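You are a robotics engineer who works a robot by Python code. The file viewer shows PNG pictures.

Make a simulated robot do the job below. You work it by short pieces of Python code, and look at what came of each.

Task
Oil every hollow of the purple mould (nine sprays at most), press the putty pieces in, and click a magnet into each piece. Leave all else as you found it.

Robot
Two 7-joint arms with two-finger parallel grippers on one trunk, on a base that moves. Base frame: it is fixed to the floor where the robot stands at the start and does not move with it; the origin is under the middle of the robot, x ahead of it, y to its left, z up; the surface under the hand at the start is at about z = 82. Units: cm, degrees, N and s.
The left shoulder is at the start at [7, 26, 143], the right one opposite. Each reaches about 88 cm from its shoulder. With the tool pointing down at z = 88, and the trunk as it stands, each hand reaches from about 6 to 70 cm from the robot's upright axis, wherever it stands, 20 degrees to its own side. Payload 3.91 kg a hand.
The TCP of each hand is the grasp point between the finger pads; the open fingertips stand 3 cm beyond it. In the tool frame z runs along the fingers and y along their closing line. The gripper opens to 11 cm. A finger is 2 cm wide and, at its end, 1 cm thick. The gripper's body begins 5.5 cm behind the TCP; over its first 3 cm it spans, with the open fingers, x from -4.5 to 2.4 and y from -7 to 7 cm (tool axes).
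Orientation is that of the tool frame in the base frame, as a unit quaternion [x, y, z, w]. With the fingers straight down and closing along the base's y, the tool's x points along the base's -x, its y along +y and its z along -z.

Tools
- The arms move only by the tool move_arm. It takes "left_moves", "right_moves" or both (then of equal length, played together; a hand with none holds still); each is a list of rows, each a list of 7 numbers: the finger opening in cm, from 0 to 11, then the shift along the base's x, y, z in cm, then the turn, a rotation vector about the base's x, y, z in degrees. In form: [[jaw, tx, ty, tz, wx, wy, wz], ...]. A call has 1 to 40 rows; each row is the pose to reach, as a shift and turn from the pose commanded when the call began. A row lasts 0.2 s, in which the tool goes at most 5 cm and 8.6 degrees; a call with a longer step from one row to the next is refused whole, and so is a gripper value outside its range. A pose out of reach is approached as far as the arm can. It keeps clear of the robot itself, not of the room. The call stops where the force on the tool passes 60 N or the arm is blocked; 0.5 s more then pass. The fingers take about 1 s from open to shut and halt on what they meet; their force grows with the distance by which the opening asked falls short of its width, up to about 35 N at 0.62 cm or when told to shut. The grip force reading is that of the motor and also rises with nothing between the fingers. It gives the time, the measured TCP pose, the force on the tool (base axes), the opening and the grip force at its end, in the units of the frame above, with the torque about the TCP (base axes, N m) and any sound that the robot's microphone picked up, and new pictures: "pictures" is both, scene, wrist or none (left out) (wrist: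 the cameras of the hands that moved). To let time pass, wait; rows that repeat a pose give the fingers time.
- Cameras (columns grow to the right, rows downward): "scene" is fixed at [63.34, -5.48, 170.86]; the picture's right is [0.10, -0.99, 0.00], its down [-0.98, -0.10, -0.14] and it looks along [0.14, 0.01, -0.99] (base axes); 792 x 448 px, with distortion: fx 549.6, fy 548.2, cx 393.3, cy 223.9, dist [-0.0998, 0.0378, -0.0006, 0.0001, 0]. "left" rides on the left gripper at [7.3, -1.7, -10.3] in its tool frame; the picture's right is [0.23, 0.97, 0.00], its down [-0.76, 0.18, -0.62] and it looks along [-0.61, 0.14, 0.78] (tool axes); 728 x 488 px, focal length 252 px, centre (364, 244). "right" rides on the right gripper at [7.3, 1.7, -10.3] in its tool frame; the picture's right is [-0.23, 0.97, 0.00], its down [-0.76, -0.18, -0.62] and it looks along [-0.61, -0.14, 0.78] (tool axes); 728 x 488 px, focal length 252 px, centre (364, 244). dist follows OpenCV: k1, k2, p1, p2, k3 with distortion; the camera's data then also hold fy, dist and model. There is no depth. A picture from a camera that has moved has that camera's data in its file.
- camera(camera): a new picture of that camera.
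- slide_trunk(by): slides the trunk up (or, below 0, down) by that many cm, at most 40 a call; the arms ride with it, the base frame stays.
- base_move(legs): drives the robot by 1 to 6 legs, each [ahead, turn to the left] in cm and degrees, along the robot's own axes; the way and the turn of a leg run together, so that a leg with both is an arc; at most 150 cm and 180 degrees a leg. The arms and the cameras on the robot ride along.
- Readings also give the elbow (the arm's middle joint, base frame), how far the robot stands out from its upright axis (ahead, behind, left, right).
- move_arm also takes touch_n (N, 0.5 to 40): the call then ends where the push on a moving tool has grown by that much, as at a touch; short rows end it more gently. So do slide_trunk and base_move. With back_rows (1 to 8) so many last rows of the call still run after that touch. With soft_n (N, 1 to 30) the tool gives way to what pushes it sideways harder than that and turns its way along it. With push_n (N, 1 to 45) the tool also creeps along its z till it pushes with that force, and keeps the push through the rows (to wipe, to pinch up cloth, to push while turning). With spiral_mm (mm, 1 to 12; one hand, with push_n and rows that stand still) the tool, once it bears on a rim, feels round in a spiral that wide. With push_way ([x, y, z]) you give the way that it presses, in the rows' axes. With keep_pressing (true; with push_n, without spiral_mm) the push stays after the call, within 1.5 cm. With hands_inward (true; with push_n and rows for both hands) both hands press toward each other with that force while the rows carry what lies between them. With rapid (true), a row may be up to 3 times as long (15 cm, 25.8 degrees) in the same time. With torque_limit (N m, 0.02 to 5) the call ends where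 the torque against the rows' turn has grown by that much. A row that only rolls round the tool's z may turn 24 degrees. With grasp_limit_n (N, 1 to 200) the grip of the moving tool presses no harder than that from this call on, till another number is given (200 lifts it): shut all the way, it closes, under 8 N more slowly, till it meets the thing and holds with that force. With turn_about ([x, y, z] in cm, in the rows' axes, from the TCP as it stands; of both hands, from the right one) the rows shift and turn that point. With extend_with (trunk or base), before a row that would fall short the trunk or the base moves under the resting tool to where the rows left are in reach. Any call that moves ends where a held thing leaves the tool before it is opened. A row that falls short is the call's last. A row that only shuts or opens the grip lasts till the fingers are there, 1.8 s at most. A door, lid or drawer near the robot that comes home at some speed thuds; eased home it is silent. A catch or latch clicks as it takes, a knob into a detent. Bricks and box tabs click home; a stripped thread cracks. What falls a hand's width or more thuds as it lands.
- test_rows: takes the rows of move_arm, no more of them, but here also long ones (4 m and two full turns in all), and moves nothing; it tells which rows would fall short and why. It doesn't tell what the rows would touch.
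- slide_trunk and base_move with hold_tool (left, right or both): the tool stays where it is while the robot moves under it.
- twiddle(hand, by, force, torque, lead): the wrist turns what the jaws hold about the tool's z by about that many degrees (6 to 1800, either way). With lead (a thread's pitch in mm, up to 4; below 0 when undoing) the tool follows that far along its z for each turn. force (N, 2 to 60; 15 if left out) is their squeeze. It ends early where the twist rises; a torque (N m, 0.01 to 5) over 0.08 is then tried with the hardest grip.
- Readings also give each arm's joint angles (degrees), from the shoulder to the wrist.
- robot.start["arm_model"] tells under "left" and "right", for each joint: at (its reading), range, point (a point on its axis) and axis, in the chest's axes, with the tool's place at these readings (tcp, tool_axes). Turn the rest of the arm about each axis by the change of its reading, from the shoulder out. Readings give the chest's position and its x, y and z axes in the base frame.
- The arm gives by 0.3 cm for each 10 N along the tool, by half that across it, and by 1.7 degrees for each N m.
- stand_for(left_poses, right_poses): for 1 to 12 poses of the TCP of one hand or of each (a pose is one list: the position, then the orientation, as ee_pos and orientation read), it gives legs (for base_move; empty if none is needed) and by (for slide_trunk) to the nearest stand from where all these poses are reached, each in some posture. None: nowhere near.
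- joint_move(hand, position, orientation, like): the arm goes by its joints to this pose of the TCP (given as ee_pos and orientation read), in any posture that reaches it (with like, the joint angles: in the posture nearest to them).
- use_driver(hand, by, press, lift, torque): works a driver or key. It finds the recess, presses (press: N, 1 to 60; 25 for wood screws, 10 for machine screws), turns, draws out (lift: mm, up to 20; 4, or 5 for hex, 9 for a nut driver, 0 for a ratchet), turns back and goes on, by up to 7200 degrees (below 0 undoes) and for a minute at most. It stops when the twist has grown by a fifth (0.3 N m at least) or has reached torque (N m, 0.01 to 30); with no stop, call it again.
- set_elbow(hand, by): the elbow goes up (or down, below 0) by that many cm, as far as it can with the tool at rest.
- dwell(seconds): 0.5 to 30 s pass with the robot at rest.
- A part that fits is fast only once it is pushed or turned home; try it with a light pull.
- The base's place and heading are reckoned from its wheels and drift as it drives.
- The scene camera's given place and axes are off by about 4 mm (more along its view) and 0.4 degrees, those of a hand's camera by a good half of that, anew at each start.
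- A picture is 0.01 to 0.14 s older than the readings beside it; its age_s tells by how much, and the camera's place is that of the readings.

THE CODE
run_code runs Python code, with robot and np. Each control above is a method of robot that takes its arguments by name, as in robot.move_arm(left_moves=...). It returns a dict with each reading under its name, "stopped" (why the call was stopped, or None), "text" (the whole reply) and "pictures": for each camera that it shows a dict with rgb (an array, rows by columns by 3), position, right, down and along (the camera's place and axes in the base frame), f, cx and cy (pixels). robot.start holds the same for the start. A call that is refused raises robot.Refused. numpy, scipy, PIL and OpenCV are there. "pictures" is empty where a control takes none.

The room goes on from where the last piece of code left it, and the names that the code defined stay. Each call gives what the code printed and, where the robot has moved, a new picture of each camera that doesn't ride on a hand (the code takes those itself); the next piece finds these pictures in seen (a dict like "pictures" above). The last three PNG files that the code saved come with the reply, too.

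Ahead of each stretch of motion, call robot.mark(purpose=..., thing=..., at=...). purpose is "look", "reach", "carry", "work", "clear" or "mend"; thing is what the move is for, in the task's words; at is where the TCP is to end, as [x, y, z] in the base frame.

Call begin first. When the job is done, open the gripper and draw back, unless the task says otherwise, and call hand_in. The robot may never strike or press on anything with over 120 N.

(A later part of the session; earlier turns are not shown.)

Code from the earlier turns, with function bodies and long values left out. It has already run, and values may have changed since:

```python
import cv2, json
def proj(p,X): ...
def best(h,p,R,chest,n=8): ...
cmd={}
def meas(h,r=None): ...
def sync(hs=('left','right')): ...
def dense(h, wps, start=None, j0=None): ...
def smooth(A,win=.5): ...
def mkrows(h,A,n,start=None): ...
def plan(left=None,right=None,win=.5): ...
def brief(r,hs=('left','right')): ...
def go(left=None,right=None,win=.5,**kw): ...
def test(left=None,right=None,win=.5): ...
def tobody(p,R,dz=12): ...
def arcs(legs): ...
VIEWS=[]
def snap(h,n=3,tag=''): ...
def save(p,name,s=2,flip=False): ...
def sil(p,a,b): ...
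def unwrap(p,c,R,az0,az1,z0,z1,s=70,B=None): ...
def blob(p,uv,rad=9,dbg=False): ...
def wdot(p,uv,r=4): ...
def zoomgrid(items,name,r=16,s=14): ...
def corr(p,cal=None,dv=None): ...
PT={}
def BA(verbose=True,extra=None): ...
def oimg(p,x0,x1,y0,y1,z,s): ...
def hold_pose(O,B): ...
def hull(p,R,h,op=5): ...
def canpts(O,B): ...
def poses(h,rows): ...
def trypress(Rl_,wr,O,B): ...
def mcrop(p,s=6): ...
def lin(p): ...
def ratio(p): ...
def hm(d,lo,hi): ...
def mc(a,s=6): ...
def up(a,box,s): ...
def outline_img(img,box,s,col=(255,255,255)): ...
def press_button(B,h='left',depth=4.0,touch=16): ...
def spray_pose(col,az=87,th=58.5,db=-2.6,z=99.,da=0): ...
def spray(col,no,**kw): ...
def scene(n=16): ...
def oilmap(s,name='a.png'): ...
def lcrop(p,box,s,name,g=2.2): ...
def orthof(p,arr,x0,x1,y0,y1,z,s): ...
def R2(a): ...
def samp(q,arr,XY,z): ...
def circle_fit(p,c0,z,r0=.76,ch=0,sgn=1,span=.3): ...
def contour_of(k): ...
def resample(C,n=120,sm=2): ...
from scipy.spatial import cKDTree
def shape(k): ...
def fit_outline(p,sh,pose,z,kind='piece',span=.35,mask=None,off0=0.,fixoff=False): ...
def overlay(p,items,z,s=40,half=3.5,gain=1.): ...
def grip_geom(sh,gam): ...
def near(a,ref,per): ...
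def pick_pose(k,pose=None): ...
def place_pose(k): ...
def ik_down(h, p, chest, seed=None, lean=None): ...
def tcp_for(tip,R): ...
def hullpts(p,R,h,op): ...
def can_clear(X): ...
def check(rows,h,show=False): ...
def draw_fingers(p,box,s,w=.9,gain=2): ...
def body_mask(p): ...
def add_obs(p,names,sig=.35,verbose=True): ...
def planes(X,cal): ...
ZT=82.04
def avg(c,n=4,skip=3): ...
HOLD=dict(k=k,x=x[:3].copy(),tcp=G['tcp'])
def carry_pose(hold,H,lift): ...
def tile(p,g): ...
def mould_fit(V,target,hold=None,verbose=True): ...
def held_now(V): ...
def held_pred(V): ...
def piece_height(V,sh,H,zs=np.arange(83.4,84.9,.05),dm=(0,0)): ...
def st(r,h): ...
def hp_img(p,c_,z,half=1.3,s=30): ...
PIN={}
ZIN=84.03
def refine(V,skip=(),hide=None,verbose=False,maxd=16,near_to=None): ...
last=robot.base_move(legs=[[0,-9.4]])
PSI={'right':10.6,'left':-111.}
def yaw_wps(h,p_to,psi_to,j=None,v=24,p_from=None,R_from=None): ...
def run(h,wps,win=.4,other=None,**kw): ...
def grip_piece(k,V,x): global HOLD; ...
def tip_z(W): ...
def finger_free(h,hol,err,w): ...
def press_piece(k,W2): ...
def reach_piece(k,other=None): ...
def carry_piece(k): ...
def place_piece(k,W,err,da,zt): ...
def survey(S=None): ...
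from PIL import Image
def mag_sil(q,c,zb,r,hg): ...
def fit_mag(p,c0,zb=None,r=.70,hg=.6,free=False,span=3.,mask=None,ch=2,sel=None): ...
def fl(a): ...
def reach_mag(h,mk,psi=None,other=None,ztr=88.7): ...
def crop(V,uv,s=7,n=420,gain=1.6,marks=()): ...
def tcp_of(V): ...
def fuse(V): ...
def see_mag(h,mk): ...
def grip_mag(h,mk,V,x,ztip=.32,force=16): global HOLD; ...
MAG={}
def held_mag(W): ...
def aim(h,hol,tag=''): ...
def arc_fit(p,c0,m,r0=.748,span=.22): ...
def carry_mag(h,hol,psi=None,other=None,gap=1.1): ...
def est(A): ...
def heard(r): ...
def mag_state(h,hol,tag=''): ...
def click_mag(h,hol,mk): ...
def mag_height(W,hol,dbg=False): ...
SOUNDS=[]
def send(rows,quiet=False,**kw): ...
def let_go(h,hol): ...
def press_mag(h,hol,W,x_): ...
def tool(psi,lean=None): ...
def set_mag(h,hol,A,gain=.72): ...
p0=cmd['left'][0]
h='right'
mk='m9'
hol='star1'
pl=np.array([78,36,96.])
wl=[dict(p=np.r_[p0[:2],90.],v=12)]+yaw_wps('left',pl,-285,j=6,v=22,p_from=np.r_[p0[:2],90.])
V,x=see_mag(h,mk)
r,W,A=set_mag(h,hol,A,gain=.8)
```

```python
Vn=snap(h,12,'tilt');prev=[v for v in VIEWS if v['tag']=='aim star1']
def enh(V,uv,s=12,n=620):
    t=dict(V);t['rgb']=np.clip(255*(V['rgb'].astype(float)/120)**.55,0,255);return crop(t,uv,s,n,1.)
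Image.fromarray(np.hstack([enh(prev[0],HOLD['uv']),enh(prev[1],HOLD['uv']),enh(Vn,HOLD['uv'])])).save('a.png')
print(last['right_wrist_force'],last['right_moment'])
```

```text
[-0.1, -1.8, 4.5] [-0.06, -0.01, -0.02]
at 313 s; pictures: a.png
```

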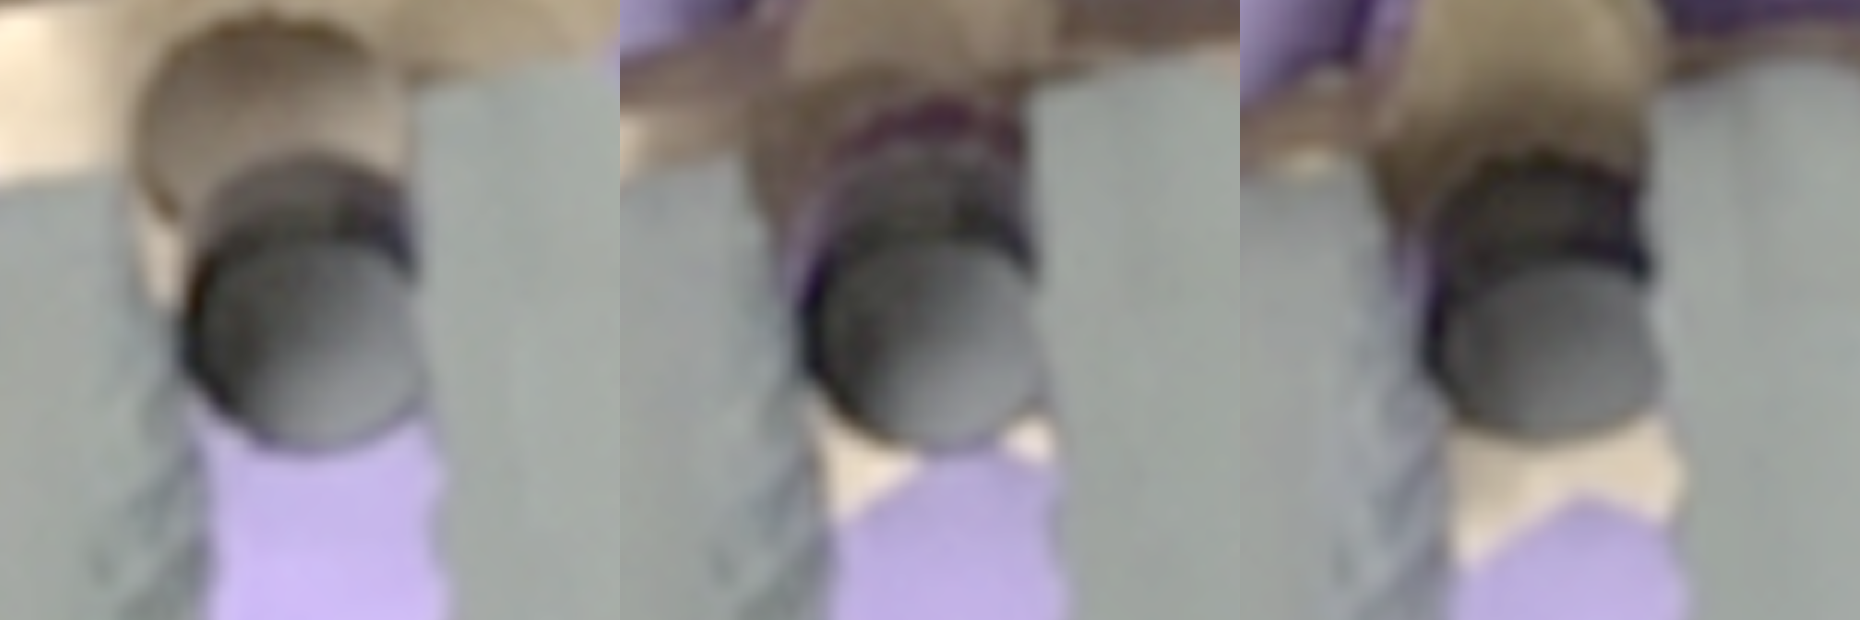

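```python
u_=np.array([np.cos(np.radians(PSI[h])),np.sin(np.radians(PSI[h]))])
robot.mark(purpose='mend',thing='magnet tipped on the rim of the putty star',at=fl(cmd[h][0]+np.r_[u_*.16,0]))
r=send({h+'_moves':[[0,*fl(u_*.08),0,0,0,0],[0,*fl(u_*.16),0,0,0,0]]},quiet=True);st(r,h);print(r[h+'_moment'])
W,b,A=aim(h,hol)
Image.fromarray(np.hstack([enh(prev[1],HOLD['uv']),enh(Vn,HOLD['uv']),enh(W,HOLD['uv'])])).save('a.png')
```

```text
tip z 84.14 xy [88.69, -16.38] F [-0.7, 0.9, 3.1] open 1.26 t 313.2  []
[0.01, 0.01, -0.01]
  aim star1 feat 4 shift [ 0.18 -0.06 -0.04] gap -0.36 | map [0.04 0.09] outline [0.03 0.14] 44 0.012 arc [0.04 0.09] 0 | slip [0.02 0.06] 0.24
at 313 s; pictures: scene, a.png
```

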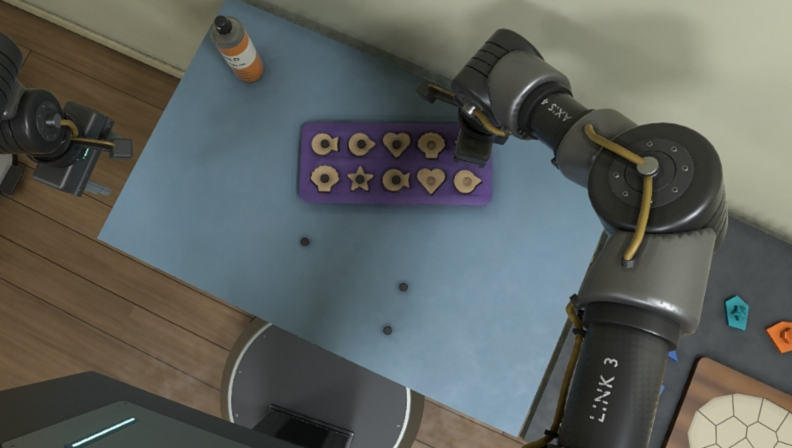

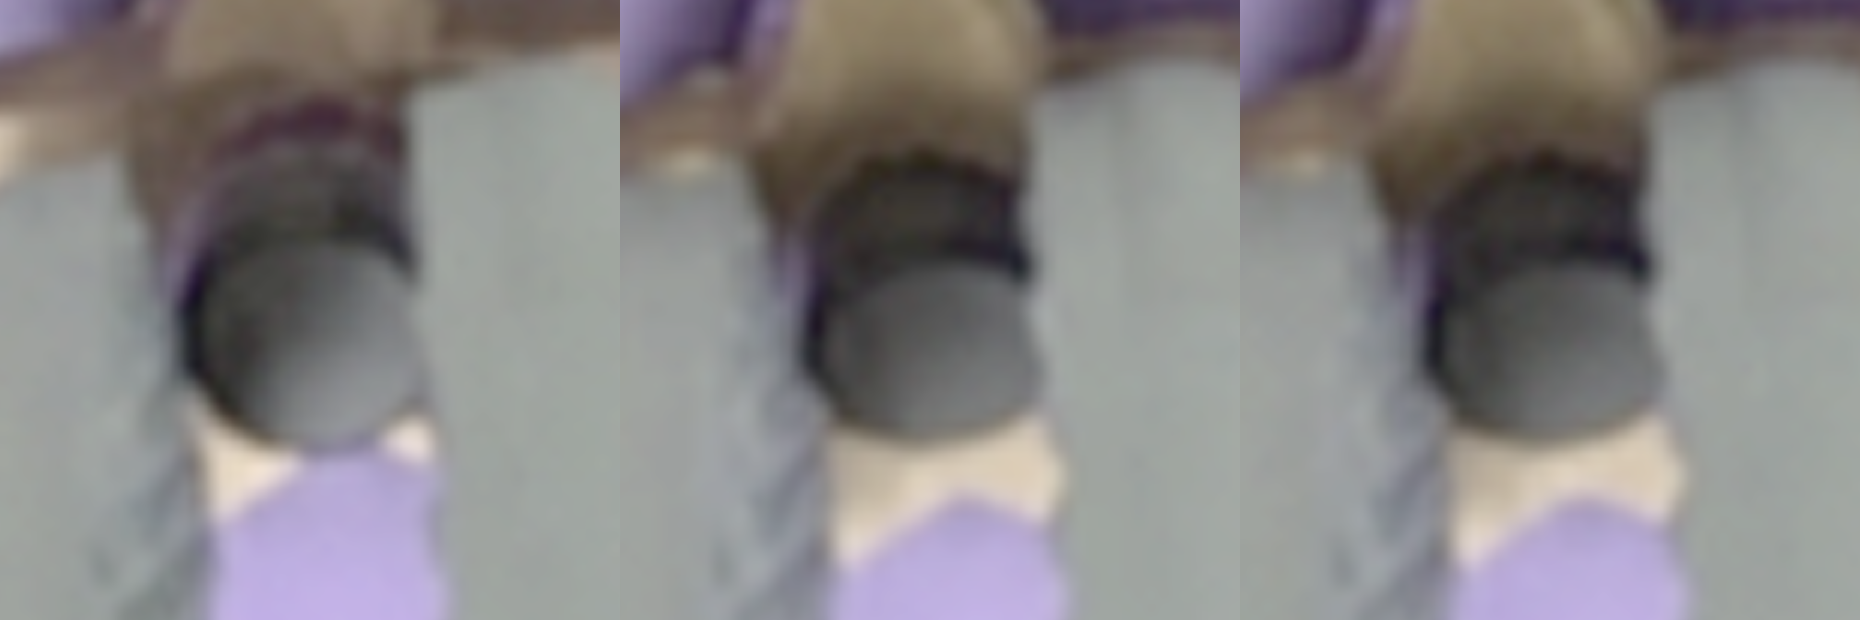

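```python
r=send({h+'_moves':[[2.1,0,0,0,0,0,0],[2.1,*fl(-u_*.08),.6,0,0,0],[2.1,*fl(-u_*.16),1.15,0,0,0]]},quiet=True,grasp_limit_n=200);assert not r['stopped']
W,x_,im=mag_state(h,hol);mh=mag_height(W,hol);print(mh,tcp_of(W)[0])
q=corr(W);uv=proj(q,np.r_[x_[:2],ZIN]);Image.fromarray(np.hstack([im[:,600:],enh(W,uv,12,600)])).save('a.png')
```

```text
piece [ 0.01  0.04 -0.18] 60 0.01
(np.float64(0.45), -0.01, np.float64(0.18), np.float64(0.53), 68) [ 88.87342574 -16.32629224  88.14510605]
at 315 s; pictures: scene, a.png
```

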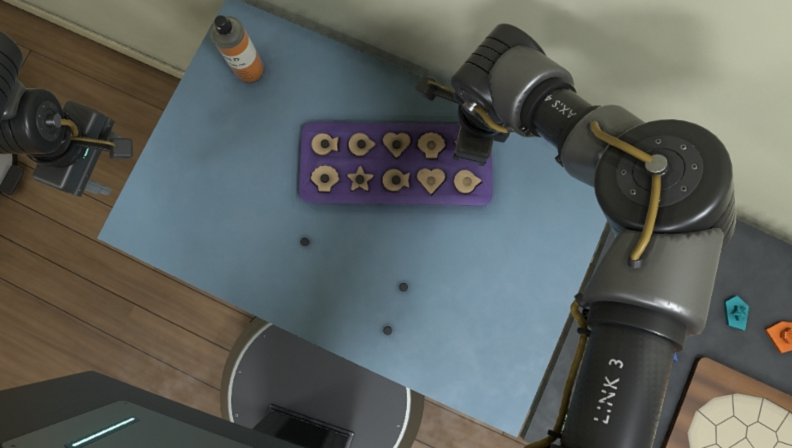

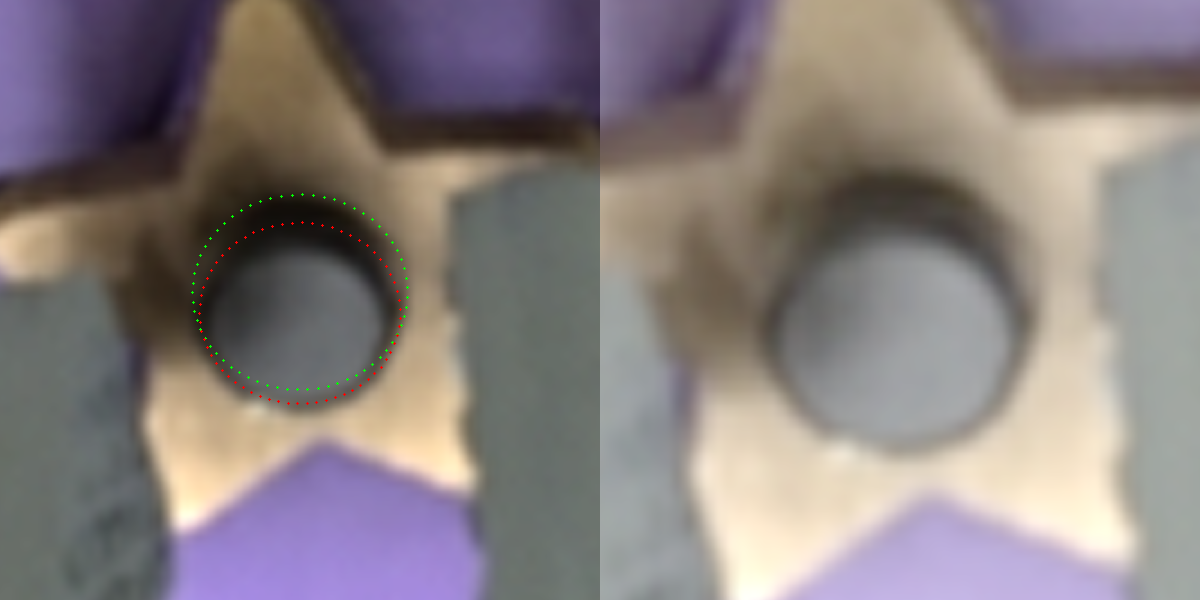

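```python
s_=press_mag(h,hol,W,x_)
assert s_==['heard: snap'];MAG[hol]=mk
mk='m7';hol='shell1'
V,x=reach_mag(h,mk);S=survey();G=grip_mag(h,mk,V,x,ztip=.31);W,b,A=carry_mag(h,hol);Image.fromarray(W['img']).save('a.png')
```

```text
>> 316.4 heard: snap
   tip z 84.47 xy [88.65, -16.48] F [-2.0, -1.0, 18.2] open 0.0 t 316.4  ['heard: snap']
m7 seen [-0.13 -0.01] rms 0.13 tip z 83.75 (cmd 83.94) off [-0.03  0.18] q [82.0, 7.5, -126.7, 120.5, -60.2, -25.3, -76.1]
   scene fish1 [-0.04  0.11 -0.41];   scene conch2 [0.05 0.04 2.13];   scene shell1 [0.08 0.11 1.24];   scene shell2 [ 0.05 -0.08 -0.83];   scene star2 [ 0.02  0.02 -0.15];   scene star1 [-0.03  0.02 -0.47];   scene heart2 [ 0.01  0.11 -0.27];   scene heart1 [0.05 0.01 0.04];   scene conch1 [ 0.04 -0.07 -0.7 ];   scene fish2 [ 0.05 -0.06 -0.15];
  gripped 1.28 force 17.3 F [-0.6, -0.7, -0.2] moved [-0.06 -0.01] rms 0.22 bottom centre in tool [-0.094 -0.072  3.33 ]
  carried: open 1.28 q [86.9, 2.2, -124.7, 71.0, -55.7, 7.8, -112.8]
  aim shell1 feat 4 shift [ 0.09 -0.04 -0.12] gap 1.20 | map [-0.12  0.32] outline [-0.13  0.31] 70 0.01 arc [-0.16  0.31] 27 | slip [-0.01  0.01] 0.14
at 324 s; pictures: scene, a.png
```

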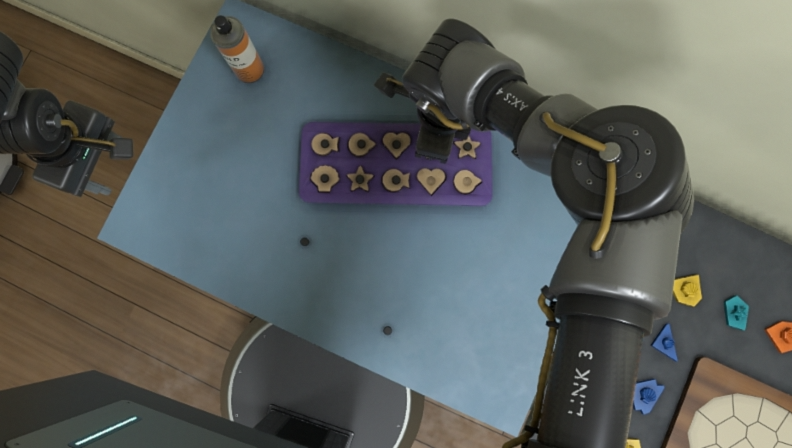

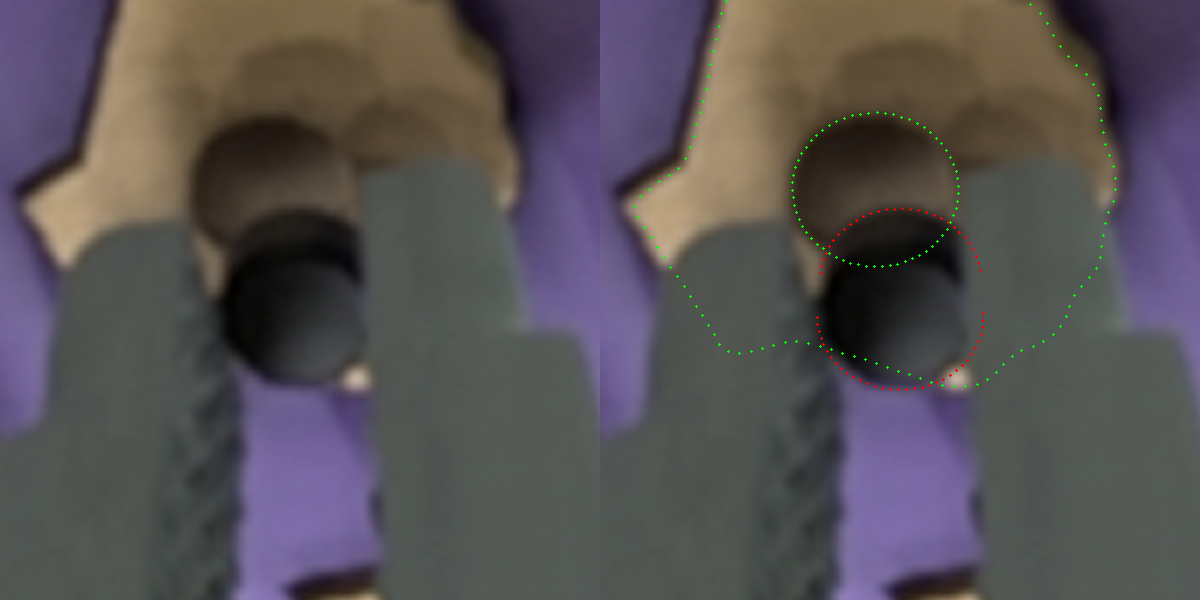

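```python
_est=est
def est(A):
    u_=np.array([np.cos(np.radians(PSI[h])),np.sin(np.radians(PSI[h]))]);return _est(A)+u_*.035
r,W,A=set_mag(h,hol,A,gain=.85)
```

```text
aim shell1 feat 4 shift [ 0.1  -0.01 -0.1 ] gap 0.21 | map [ 0.08 -0.14] outline [0.12 0.03] 59 0.023 arc [ 0.08 -0.14] 0 | slip [-0.    0.01] 0.24
   >> 326.2 heard: snap
   tip z 84.10 xy [88.36, -10.62] F [-1.7, -0.4, 1.6] open 1.28 t 326.2  ['heard: snap']
  aim shell1 feat 3 shift [ 0.11  0.05 -0.12] gap -0.37 | map [0.03 0.08] outline [0.1  0.04] 57 0.018 arc [0.03 0.08] 0 | slip [-0.    0.01] 0.3
at 326 s; pictures: scene, a.png
```

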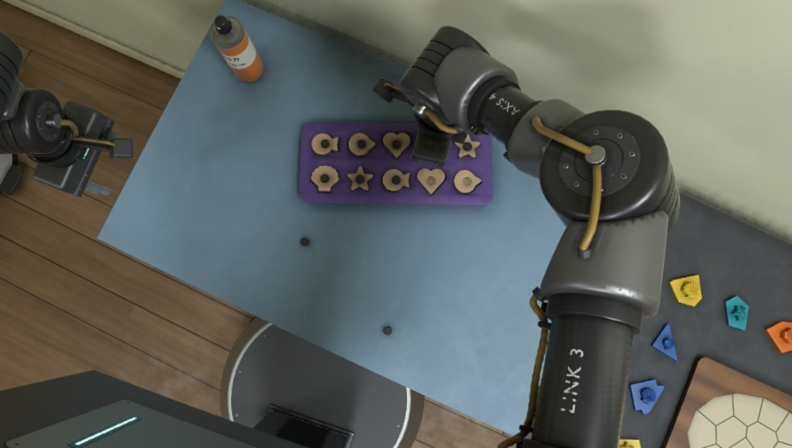

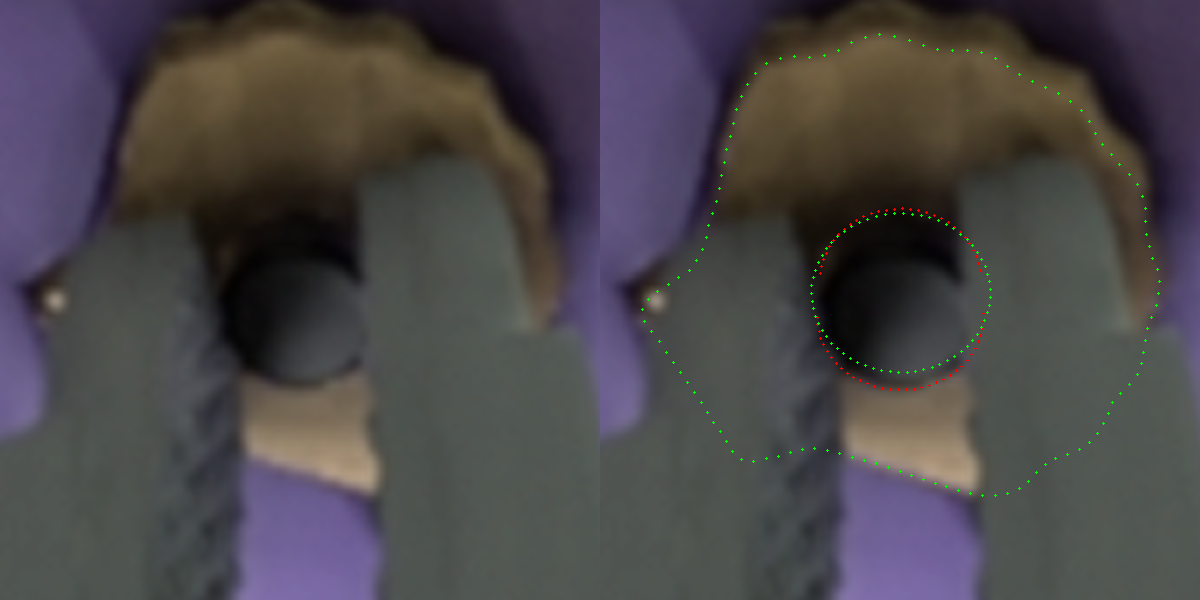

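```python
n0=len(SOUNDS)-1
W,x_,mh=let_go(h,hol)
assert abs(mh[1])<.1 and .15<mh[0]<.56
press_mag(h,hol,W,x_);print(SOUNDS[n0:])
assert SOUNDS[-1][1]=='heard: snap';MAG[hol]=mk
mk='m8';hol='conch2'
V,x=reach_mag(h,mk);S=survey();G=grip_mag(h,mk,V,x,ztip=.31);W,b,A=carry_mag(h,hol,psi=250);Image.fromarray(W['img']).save('a.png')
```

```text
piece [-0.03 -0.01  0.58] 61 0.009
  let go: tip z 84.87 magnet height/side/rms [0.39, -0.03, 0.11]
   tip z 84.40 xy [88.17, -10.52] F [1.3, -1.0, 14.3] open 0.0 t 329.5  []
[(326.2, 'heard: snap')]
m8 seen [-0.22 -0.13] rms 0.1 tip z 83.75 (cmd 83.94) off [-0.18  0.05] q [78.6, 0.1, -129.9, 129.9, -64.4, -33.8, -58.8]
   scene fish1 [-0.04  0.1  -0.29];   scene conch2 [0.05 0.04 2.33];   scene shell1 [0.01 0.1  0.13];   scene shell2 [ 0.05 -0.08 -0.75];   scene star2 [ 0.02  0.02 -0.14];   scene star1 hidden;   scene heart2 [ 0.    0.1  -0.12];   scene heart1 [0.05 0.01 0.07];   scene conch1 [ 0.05 -0.08 -0.68];   scene fish2 [ 0.05 -0.05 -0.22];
  gripped 1.29 force 13.8 F [-0.4, 0.3, -0.2] moved [-0.13 -0.02] rms 0.22 bottom centre in tool [-0.004 -0.075  3.294]
  carried: open 1.29 q [87.4, 15.1, -123.5, 87.6, -55.7, -0.9, -100.4]
  aim conch2 feat 2 shift [ 0.1  -0.04 -0.11] gap 1.13 | map [-0.07  0.26] outline [-0.11  0.29] 60 0.01 arc [-0.05  0.27] 26 | slip [-0.02  0.01] 0.13
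at 337 s; pictures: scene, b.png, a.png
```

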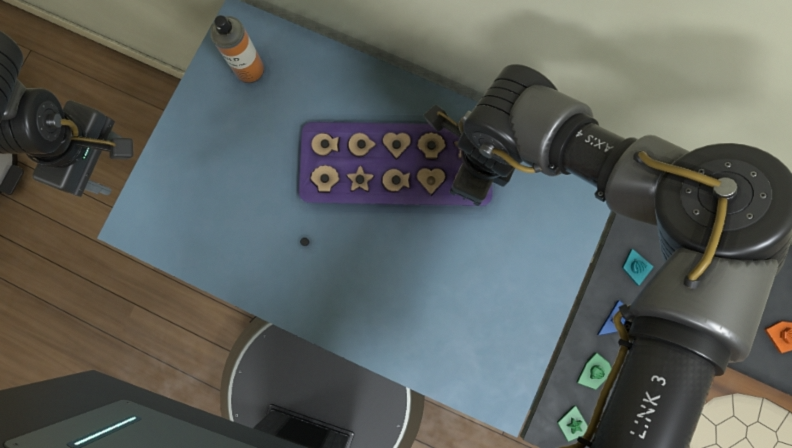

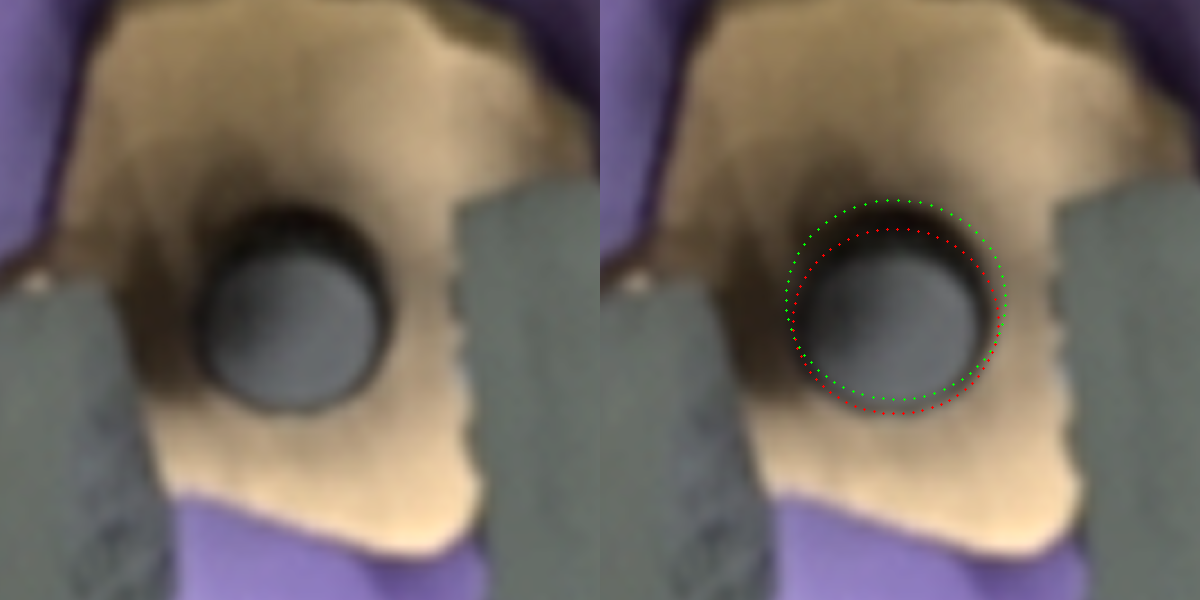

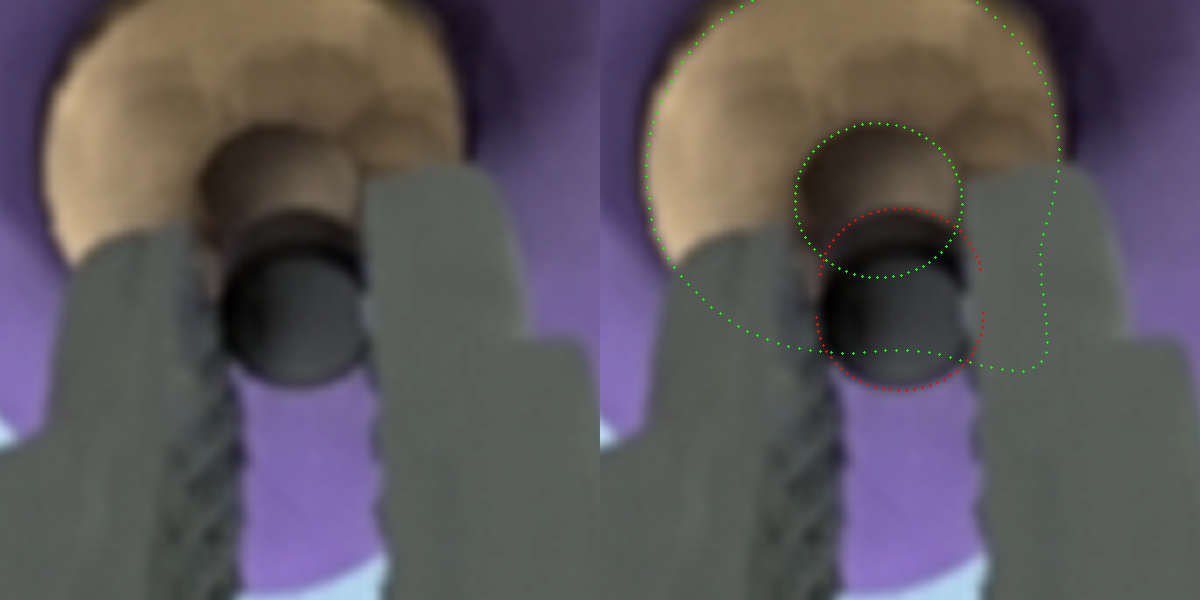

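```python
r,W,A=set_mag(h,hol,A,gain=.8)
```

```text
aim conch2 feat 2 shift [ 0.2  -0.02 -0.05] gap 0.18 | map [0.01 0.15] outline [0.01 0.18] 62 0.01 arc [0.01 0.15] 15 | slip [-0.02  0.01] 0.14
   tip z 84.15 xy [82.83, -16.89] F [0.0, -1.4, 0.3] open 1.29 t 339.2  []
  aim conch2 feat 2 shift [ 0.1  -0.04 -0.14] gap -0.30 | map [0.09 0.02] outline [0.07 0.05] 56 0.015 arc [0.09 0.02] 0 | slip [-0.04  0.01] 0.29
at 339 s; pictures: scene, a.png
```

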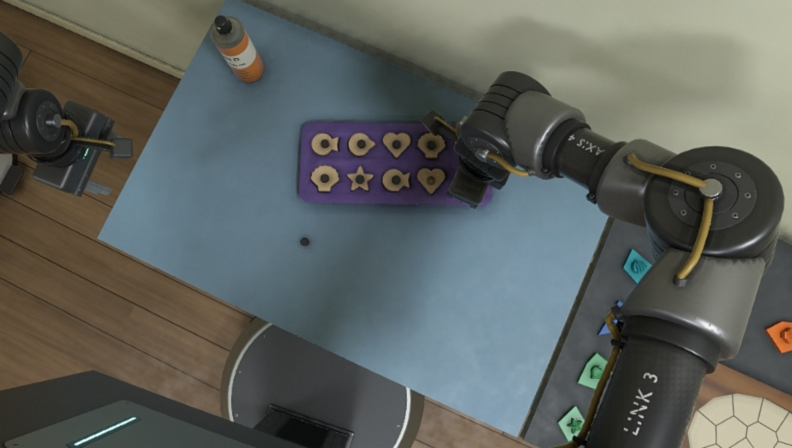

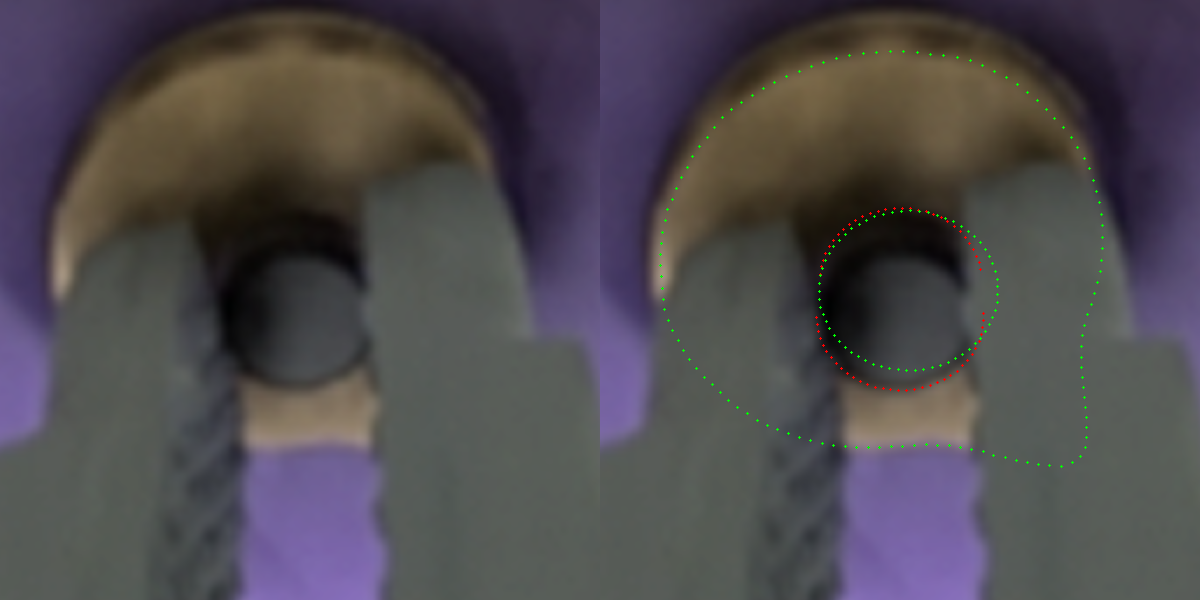

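```python
n0=len(SOUNDS)
W,x_,mh=let_go(h,hol)
assert abs(mh[1])<.1 and .15<mh[0]<.56
press_mag(h,hol,W,x_);print(SOUNDS[n0:])
assert len(SOUNDS)>n0 and SOUNDS[-1][1]=='heard: snap';MAG[hol]=mk
mk='m4';hol='heart2'
gap=cKDTree(hullpts(np.r_[PT[mk][:2],87.],tool(255),'right',2.8)).query(hullpts(*cmd['left'],'left',6))[0].min();print('gap between hands',gap);assert gap>5
V,x=reach_mag(h,mk,psi=255);S=survey();G=grip_mag(h,mk,V,x,ztip=.31);W,b,A=carry_mag(h,hol,psi=262);Image.fromarray(W['img']).save('a.png')
```

```text
piece [-0.03  0.03  0.94] 67 0.01
  let go: tip z 84.93 magnet height/side/rms [0.46, -0.03, 0.08]
   >> 342.5 heard: snap
   tip z 84.51 xy [82.6, -16.77] F [-0.4, -1.7, 17.6] open 0.0 t 342.5  ['heard: snap']
[(342.5, 'heard: snap')]
gap between hands 11.555617344860913
m4 seen [-0.22 -0.08] rms 0.13 tip z 83.88 (cmd 83.94) off [-0.07  0.19] q [79.8, -15.1, -119.1, 94.1, -64.1, -11.8, -69.3]
   scene fish1 hidden;   scene conch2 hidden;   scene shell1 hidden;   scene shell2 hidden;   scene star2 hidden;   scene star1 hidden;   scene heart2 hidden;   scene heart1 hidden;   scene conch1 [ 0.03 -0.09 -0.97];   scene fish2 hidden;
  gripped 1.29 force 15.8 F [-1.1, -0.4, -0.1] moved [0.11 0.01] rms 0.23 bottom centre in tool [-0.045 -0.084  3.299]
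  carried: open 1.29 q [86.4, 8.4, -122.3, 87.5, -57.2, -2.2, -105.4]
  aim heart2 feat 3 shift [ 0.19 -0.09 -0.05] gap 0.92 | map [0.01 0.4 ] outline [0.01 0.41] 68 0.009 arc [0.01 0.39] 29 | slip [0.   0.01] 0.19
at 350 s; pictures: scene, b.png, a.png
```

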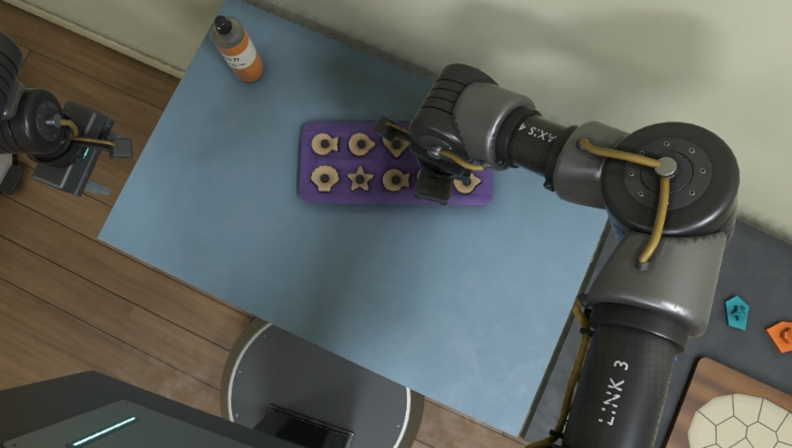

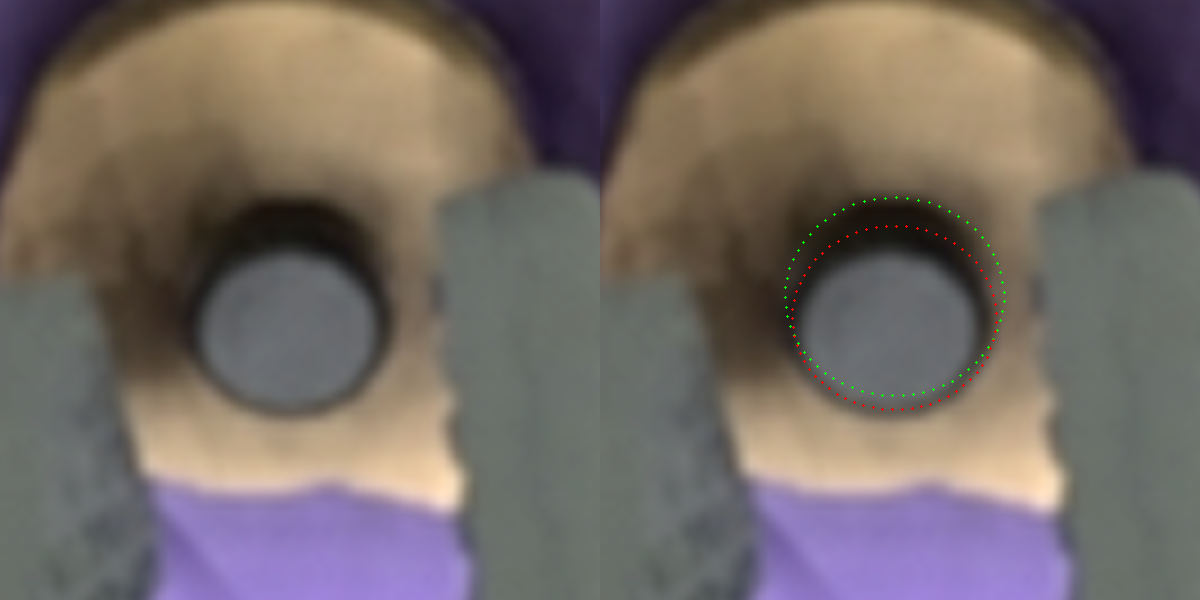

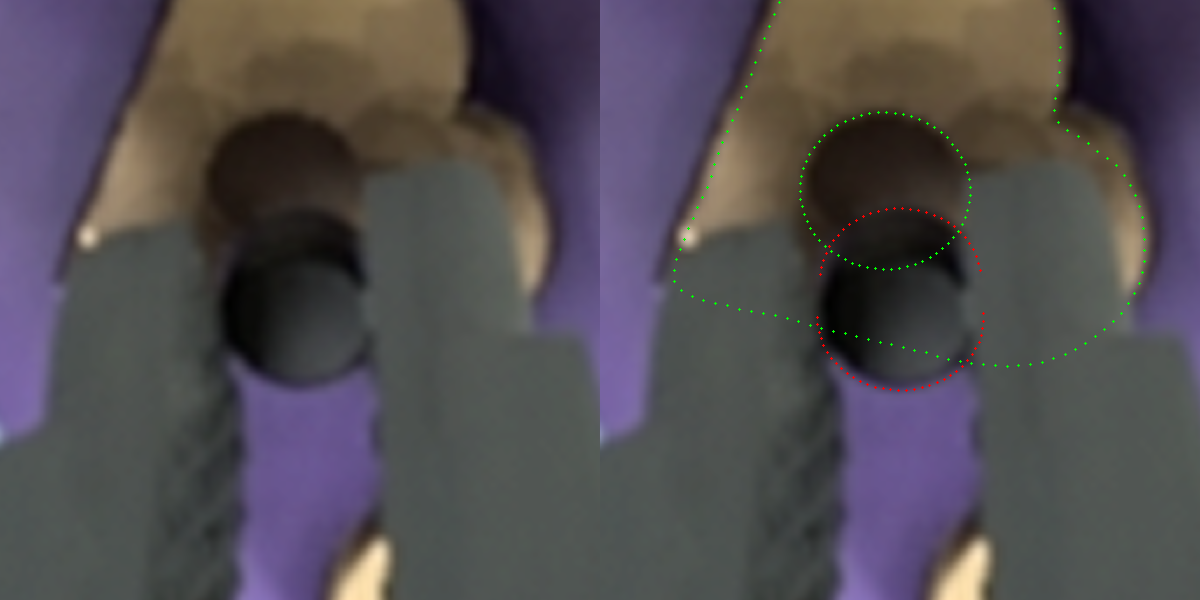

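```python
r,W,A=set_mag(h,hol,A,gain=.85)
```

```text
aim heart2 feat 4 shift [ 0.1  -0.01 -0.11] gap 0.38 | map [-0.11 -0.01] outline [-0.09 -0.  ] 49 0.01 arc [-0.11 -0.01] 0 | slip [0.02 0.02] 0.14
   tip z 84.12 xy [82.3, -10.99] F [0.3, -1.3, 0.8] open 1.29 t 352.2  []
  aim heart2 feat 4 shift [ 0.09 -0.02 -0.06] gap -0.27 | map [ 0.06 -0.  ] outline [0.03 0.06] 48 0.021 arc [ 0.06 -0.  ] 0 | slip [0. 0.] 0.22
at 352 s; pictures: scene, a.png
```

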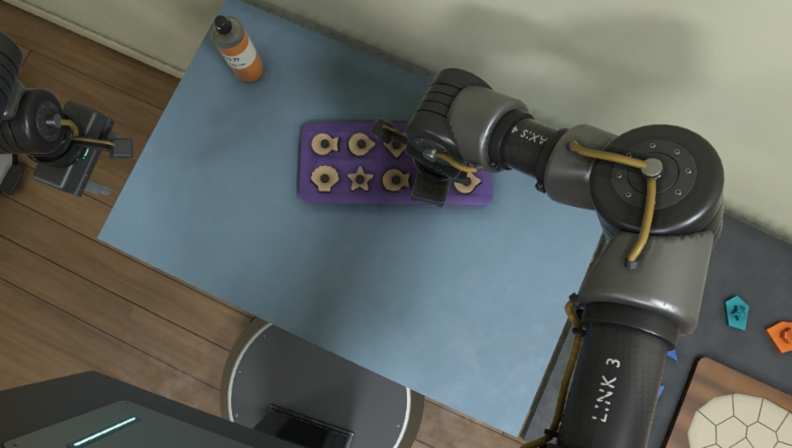

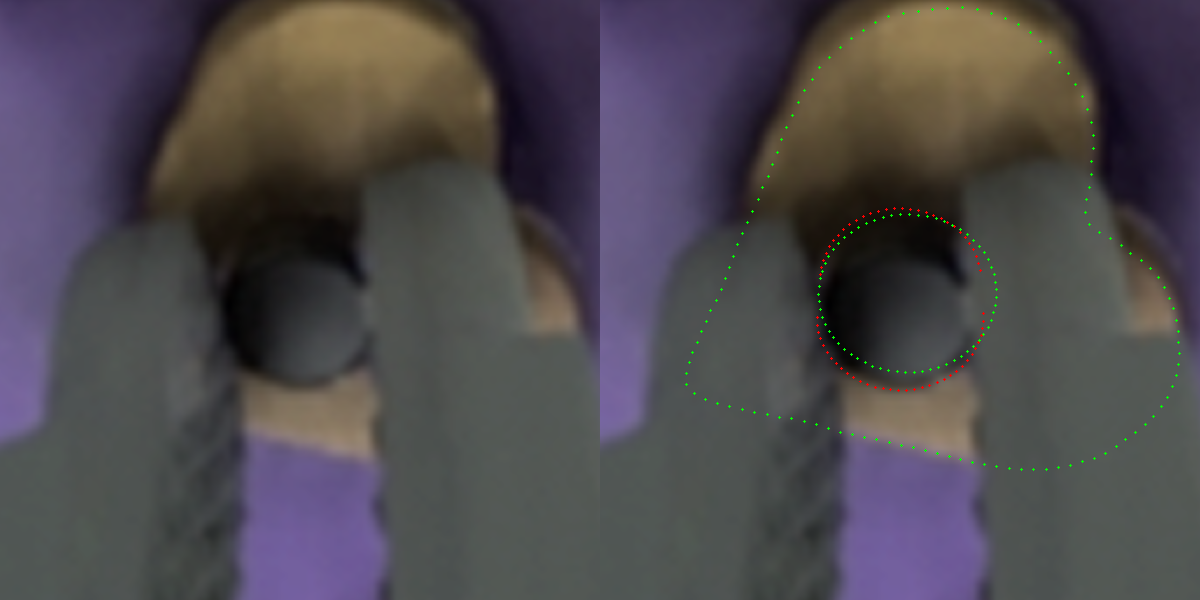

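```python
n0=len(SOUNDS)
W,x_,mh=let_go(h,hol)
assert abs(mh[1])<.1 and .15<mh[0]<.56
press_mag(h,hol,W,x_);print(SOUNDS[n0:])
assert len(SOUNDS)>n0 and SOUNDS[-1][1]=='heard: snap';MAG[hol]=mk
print(MAG);print(SOUNDS)
order=list(MAG)
idx={hl:max(i for i,v in enumerate(VIEWS) if v['tag']=='state '+hl) for hl in order}
Vl=fuse(snap(h,8,'pressing heart2'));cache={}
for hl in order:
    out=[]
    for i in range(idx[hl]+1,len(VIEWS)):
        V_=VIEWS[i]
        if not V_['tag'].startswith(('aim','state','pressing')): continue
        q=corr(V_);P3=np.r_[PIN[hl][:2],ZIN];dep=(P3-q['position'])@q['along'];uv=proj(q,P3)
        if dep<5 or not(20<uv[0]<708 and 25<uv[1]<280) or cv2.dilate(body_mask(V_).astype(np.uint8),np.ones((19,19)))[int(uv[1]),int(uv[0])]: continue
        if np.linalg.norm(P3[:2]-q['position'][:2])<5.5: continue
        if i not in cache: cache[i]=refine(fuse(V_))
        try: m_=mag_height(cache[i],hl)
        except Exception: continue
        if m_[2]<.25 and m_[4]>70: out.append((V_['hand'][0],float(m_[0])))
    print(hl,out)
```

```text
piece [0.   0.02 0.16] 62 0.01
  let go: tip z 84.96 magnet height/side/rms [0.47, -0.02, 0.07]
   >> 355.3 heard: snap
   tip z 84.41 xy [82.34, -10.82] F [-2.5, -2.0, 19.5] open 0.01 t 355.3  ['heard: snap']
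[(355.3, 'heard: snap')]
{'fish2': 'm3', 'heart1': 'm5', 'star2': 'm6', 'conch1': 'm2', 'shell2': 'm1', 'fish1': 'm0', 'star1': 'm9', 'shell1': 'm7', 'conch2': 'm8', 'heart2': 'm4'}
[(264.1, 'heard: snap'), (277.6, 'heard: snap'), (290.3, 'heard: snap'), (300.8, 'heard: snap'), (316.4, 'heard: snap'), (326.2, 'heard: snap'), (342.5, 'heard: snap'), (355.3, 'heard: snap')]
fish2 [('l', 0.34), ('l', 0.34), ('l', 0.33), ('l', 0.33), ('r', 0.32), ('r', 0.33), ('r', 0.33), ('r', 0.32), ('r', 0.32)]
heart1 []
star2 [('l', 0.31), ('l', 0.31), ('l', 0.31), ('l', 0.3), ('r', 0.28)]
conch1 [('l', 0.3), ('l', 0.31), ('l', 0.31), ('l', 0.31), ('l', 0.31), ('l', 0.31), ('l', 0.31), ('l', 0.31)]
shell2 [('l', 0.37), ('l', 0.38), ('l', 0.36), ('l', 0.4)]
fish1 []
star1 [('r', 0.29), ('r', 0.3), ('r', 0.29), ('r', 0.29), ('r', 0.31), ('r', 0.31), ('r', 0.31), ('r', 0.31), ('r', 0.3)]
shell1 [('r', 0.27), ('r', 0.28), ('r', 0.28), ('r', 0.27), ('r', 0.28)]
conch2 []
heart2 []
at 355 s; pictures: scene, b.png
```

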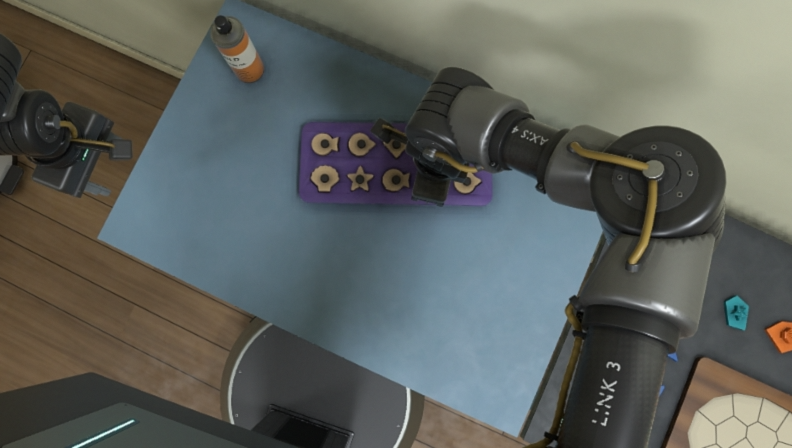

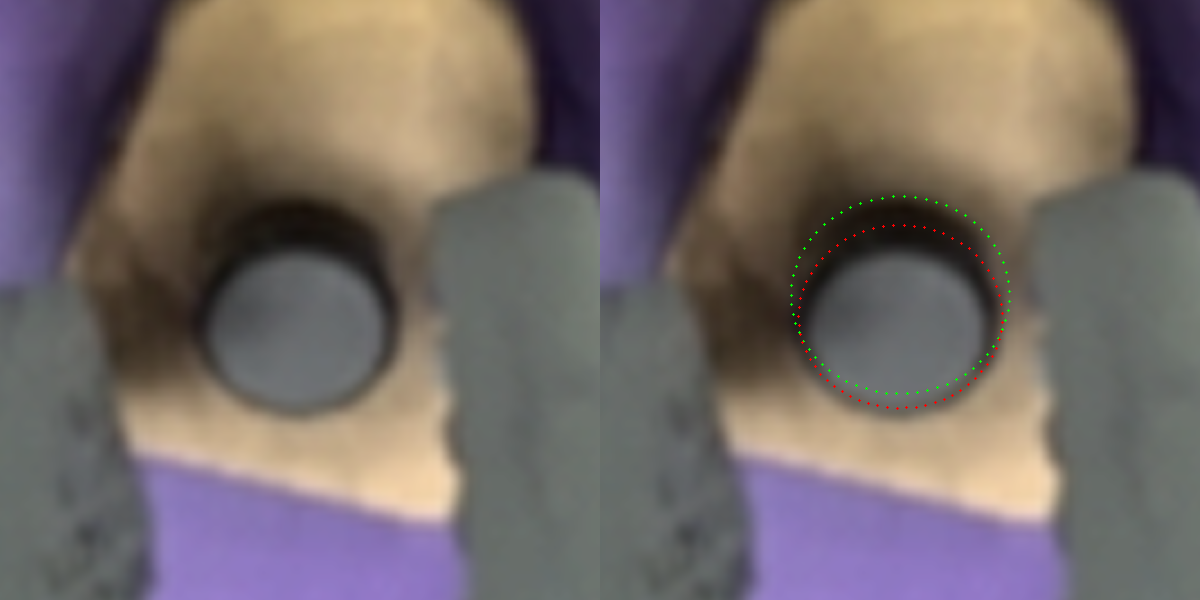

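```python
p0=cmd[h][0]
robot.mark(purpose='clear',thing='mould',at=[70.,-27.,96.])
r=run(h,[dict(p=np.r_[p0[:2],89.],v=10),dict(p=np.r_[p0[:2],93.],j=6,v=14)],grasp_limit_n=200)
Vf=refine(fuse(snap(h,8,'final')));save(Vf,'w.png')
for hl in('heart1','shell1','star1','fish2','heart2','conch2'):
    try: print(hl,[float(v) for v in mag_height(Vf,hl)])
    except Exception as ex: print(hl,'not seen')
print(SOUNDS[-2:])
```

```text
heart1 [0.32, 0.0, 0.43, 0.16, 86.0]
shell1 [0.28, -0.02, 0.11, 0.38, 120.0]
star1 [0.37, -0.01, 0.0, 0.68, 48.0]
fish2 [0.44, -0.01, 0.16, 0.17, 120.0]
heart2 [0.38, -0.02, 0.09, 0.38, 120.0]
conch2 [0.32, -0.01, 0.09, 0.68, 120.0]
[(342.5, 'heard: snap'), (355.3, 'heard: snap')]
at 357 s; pictures: scene, w.png
```

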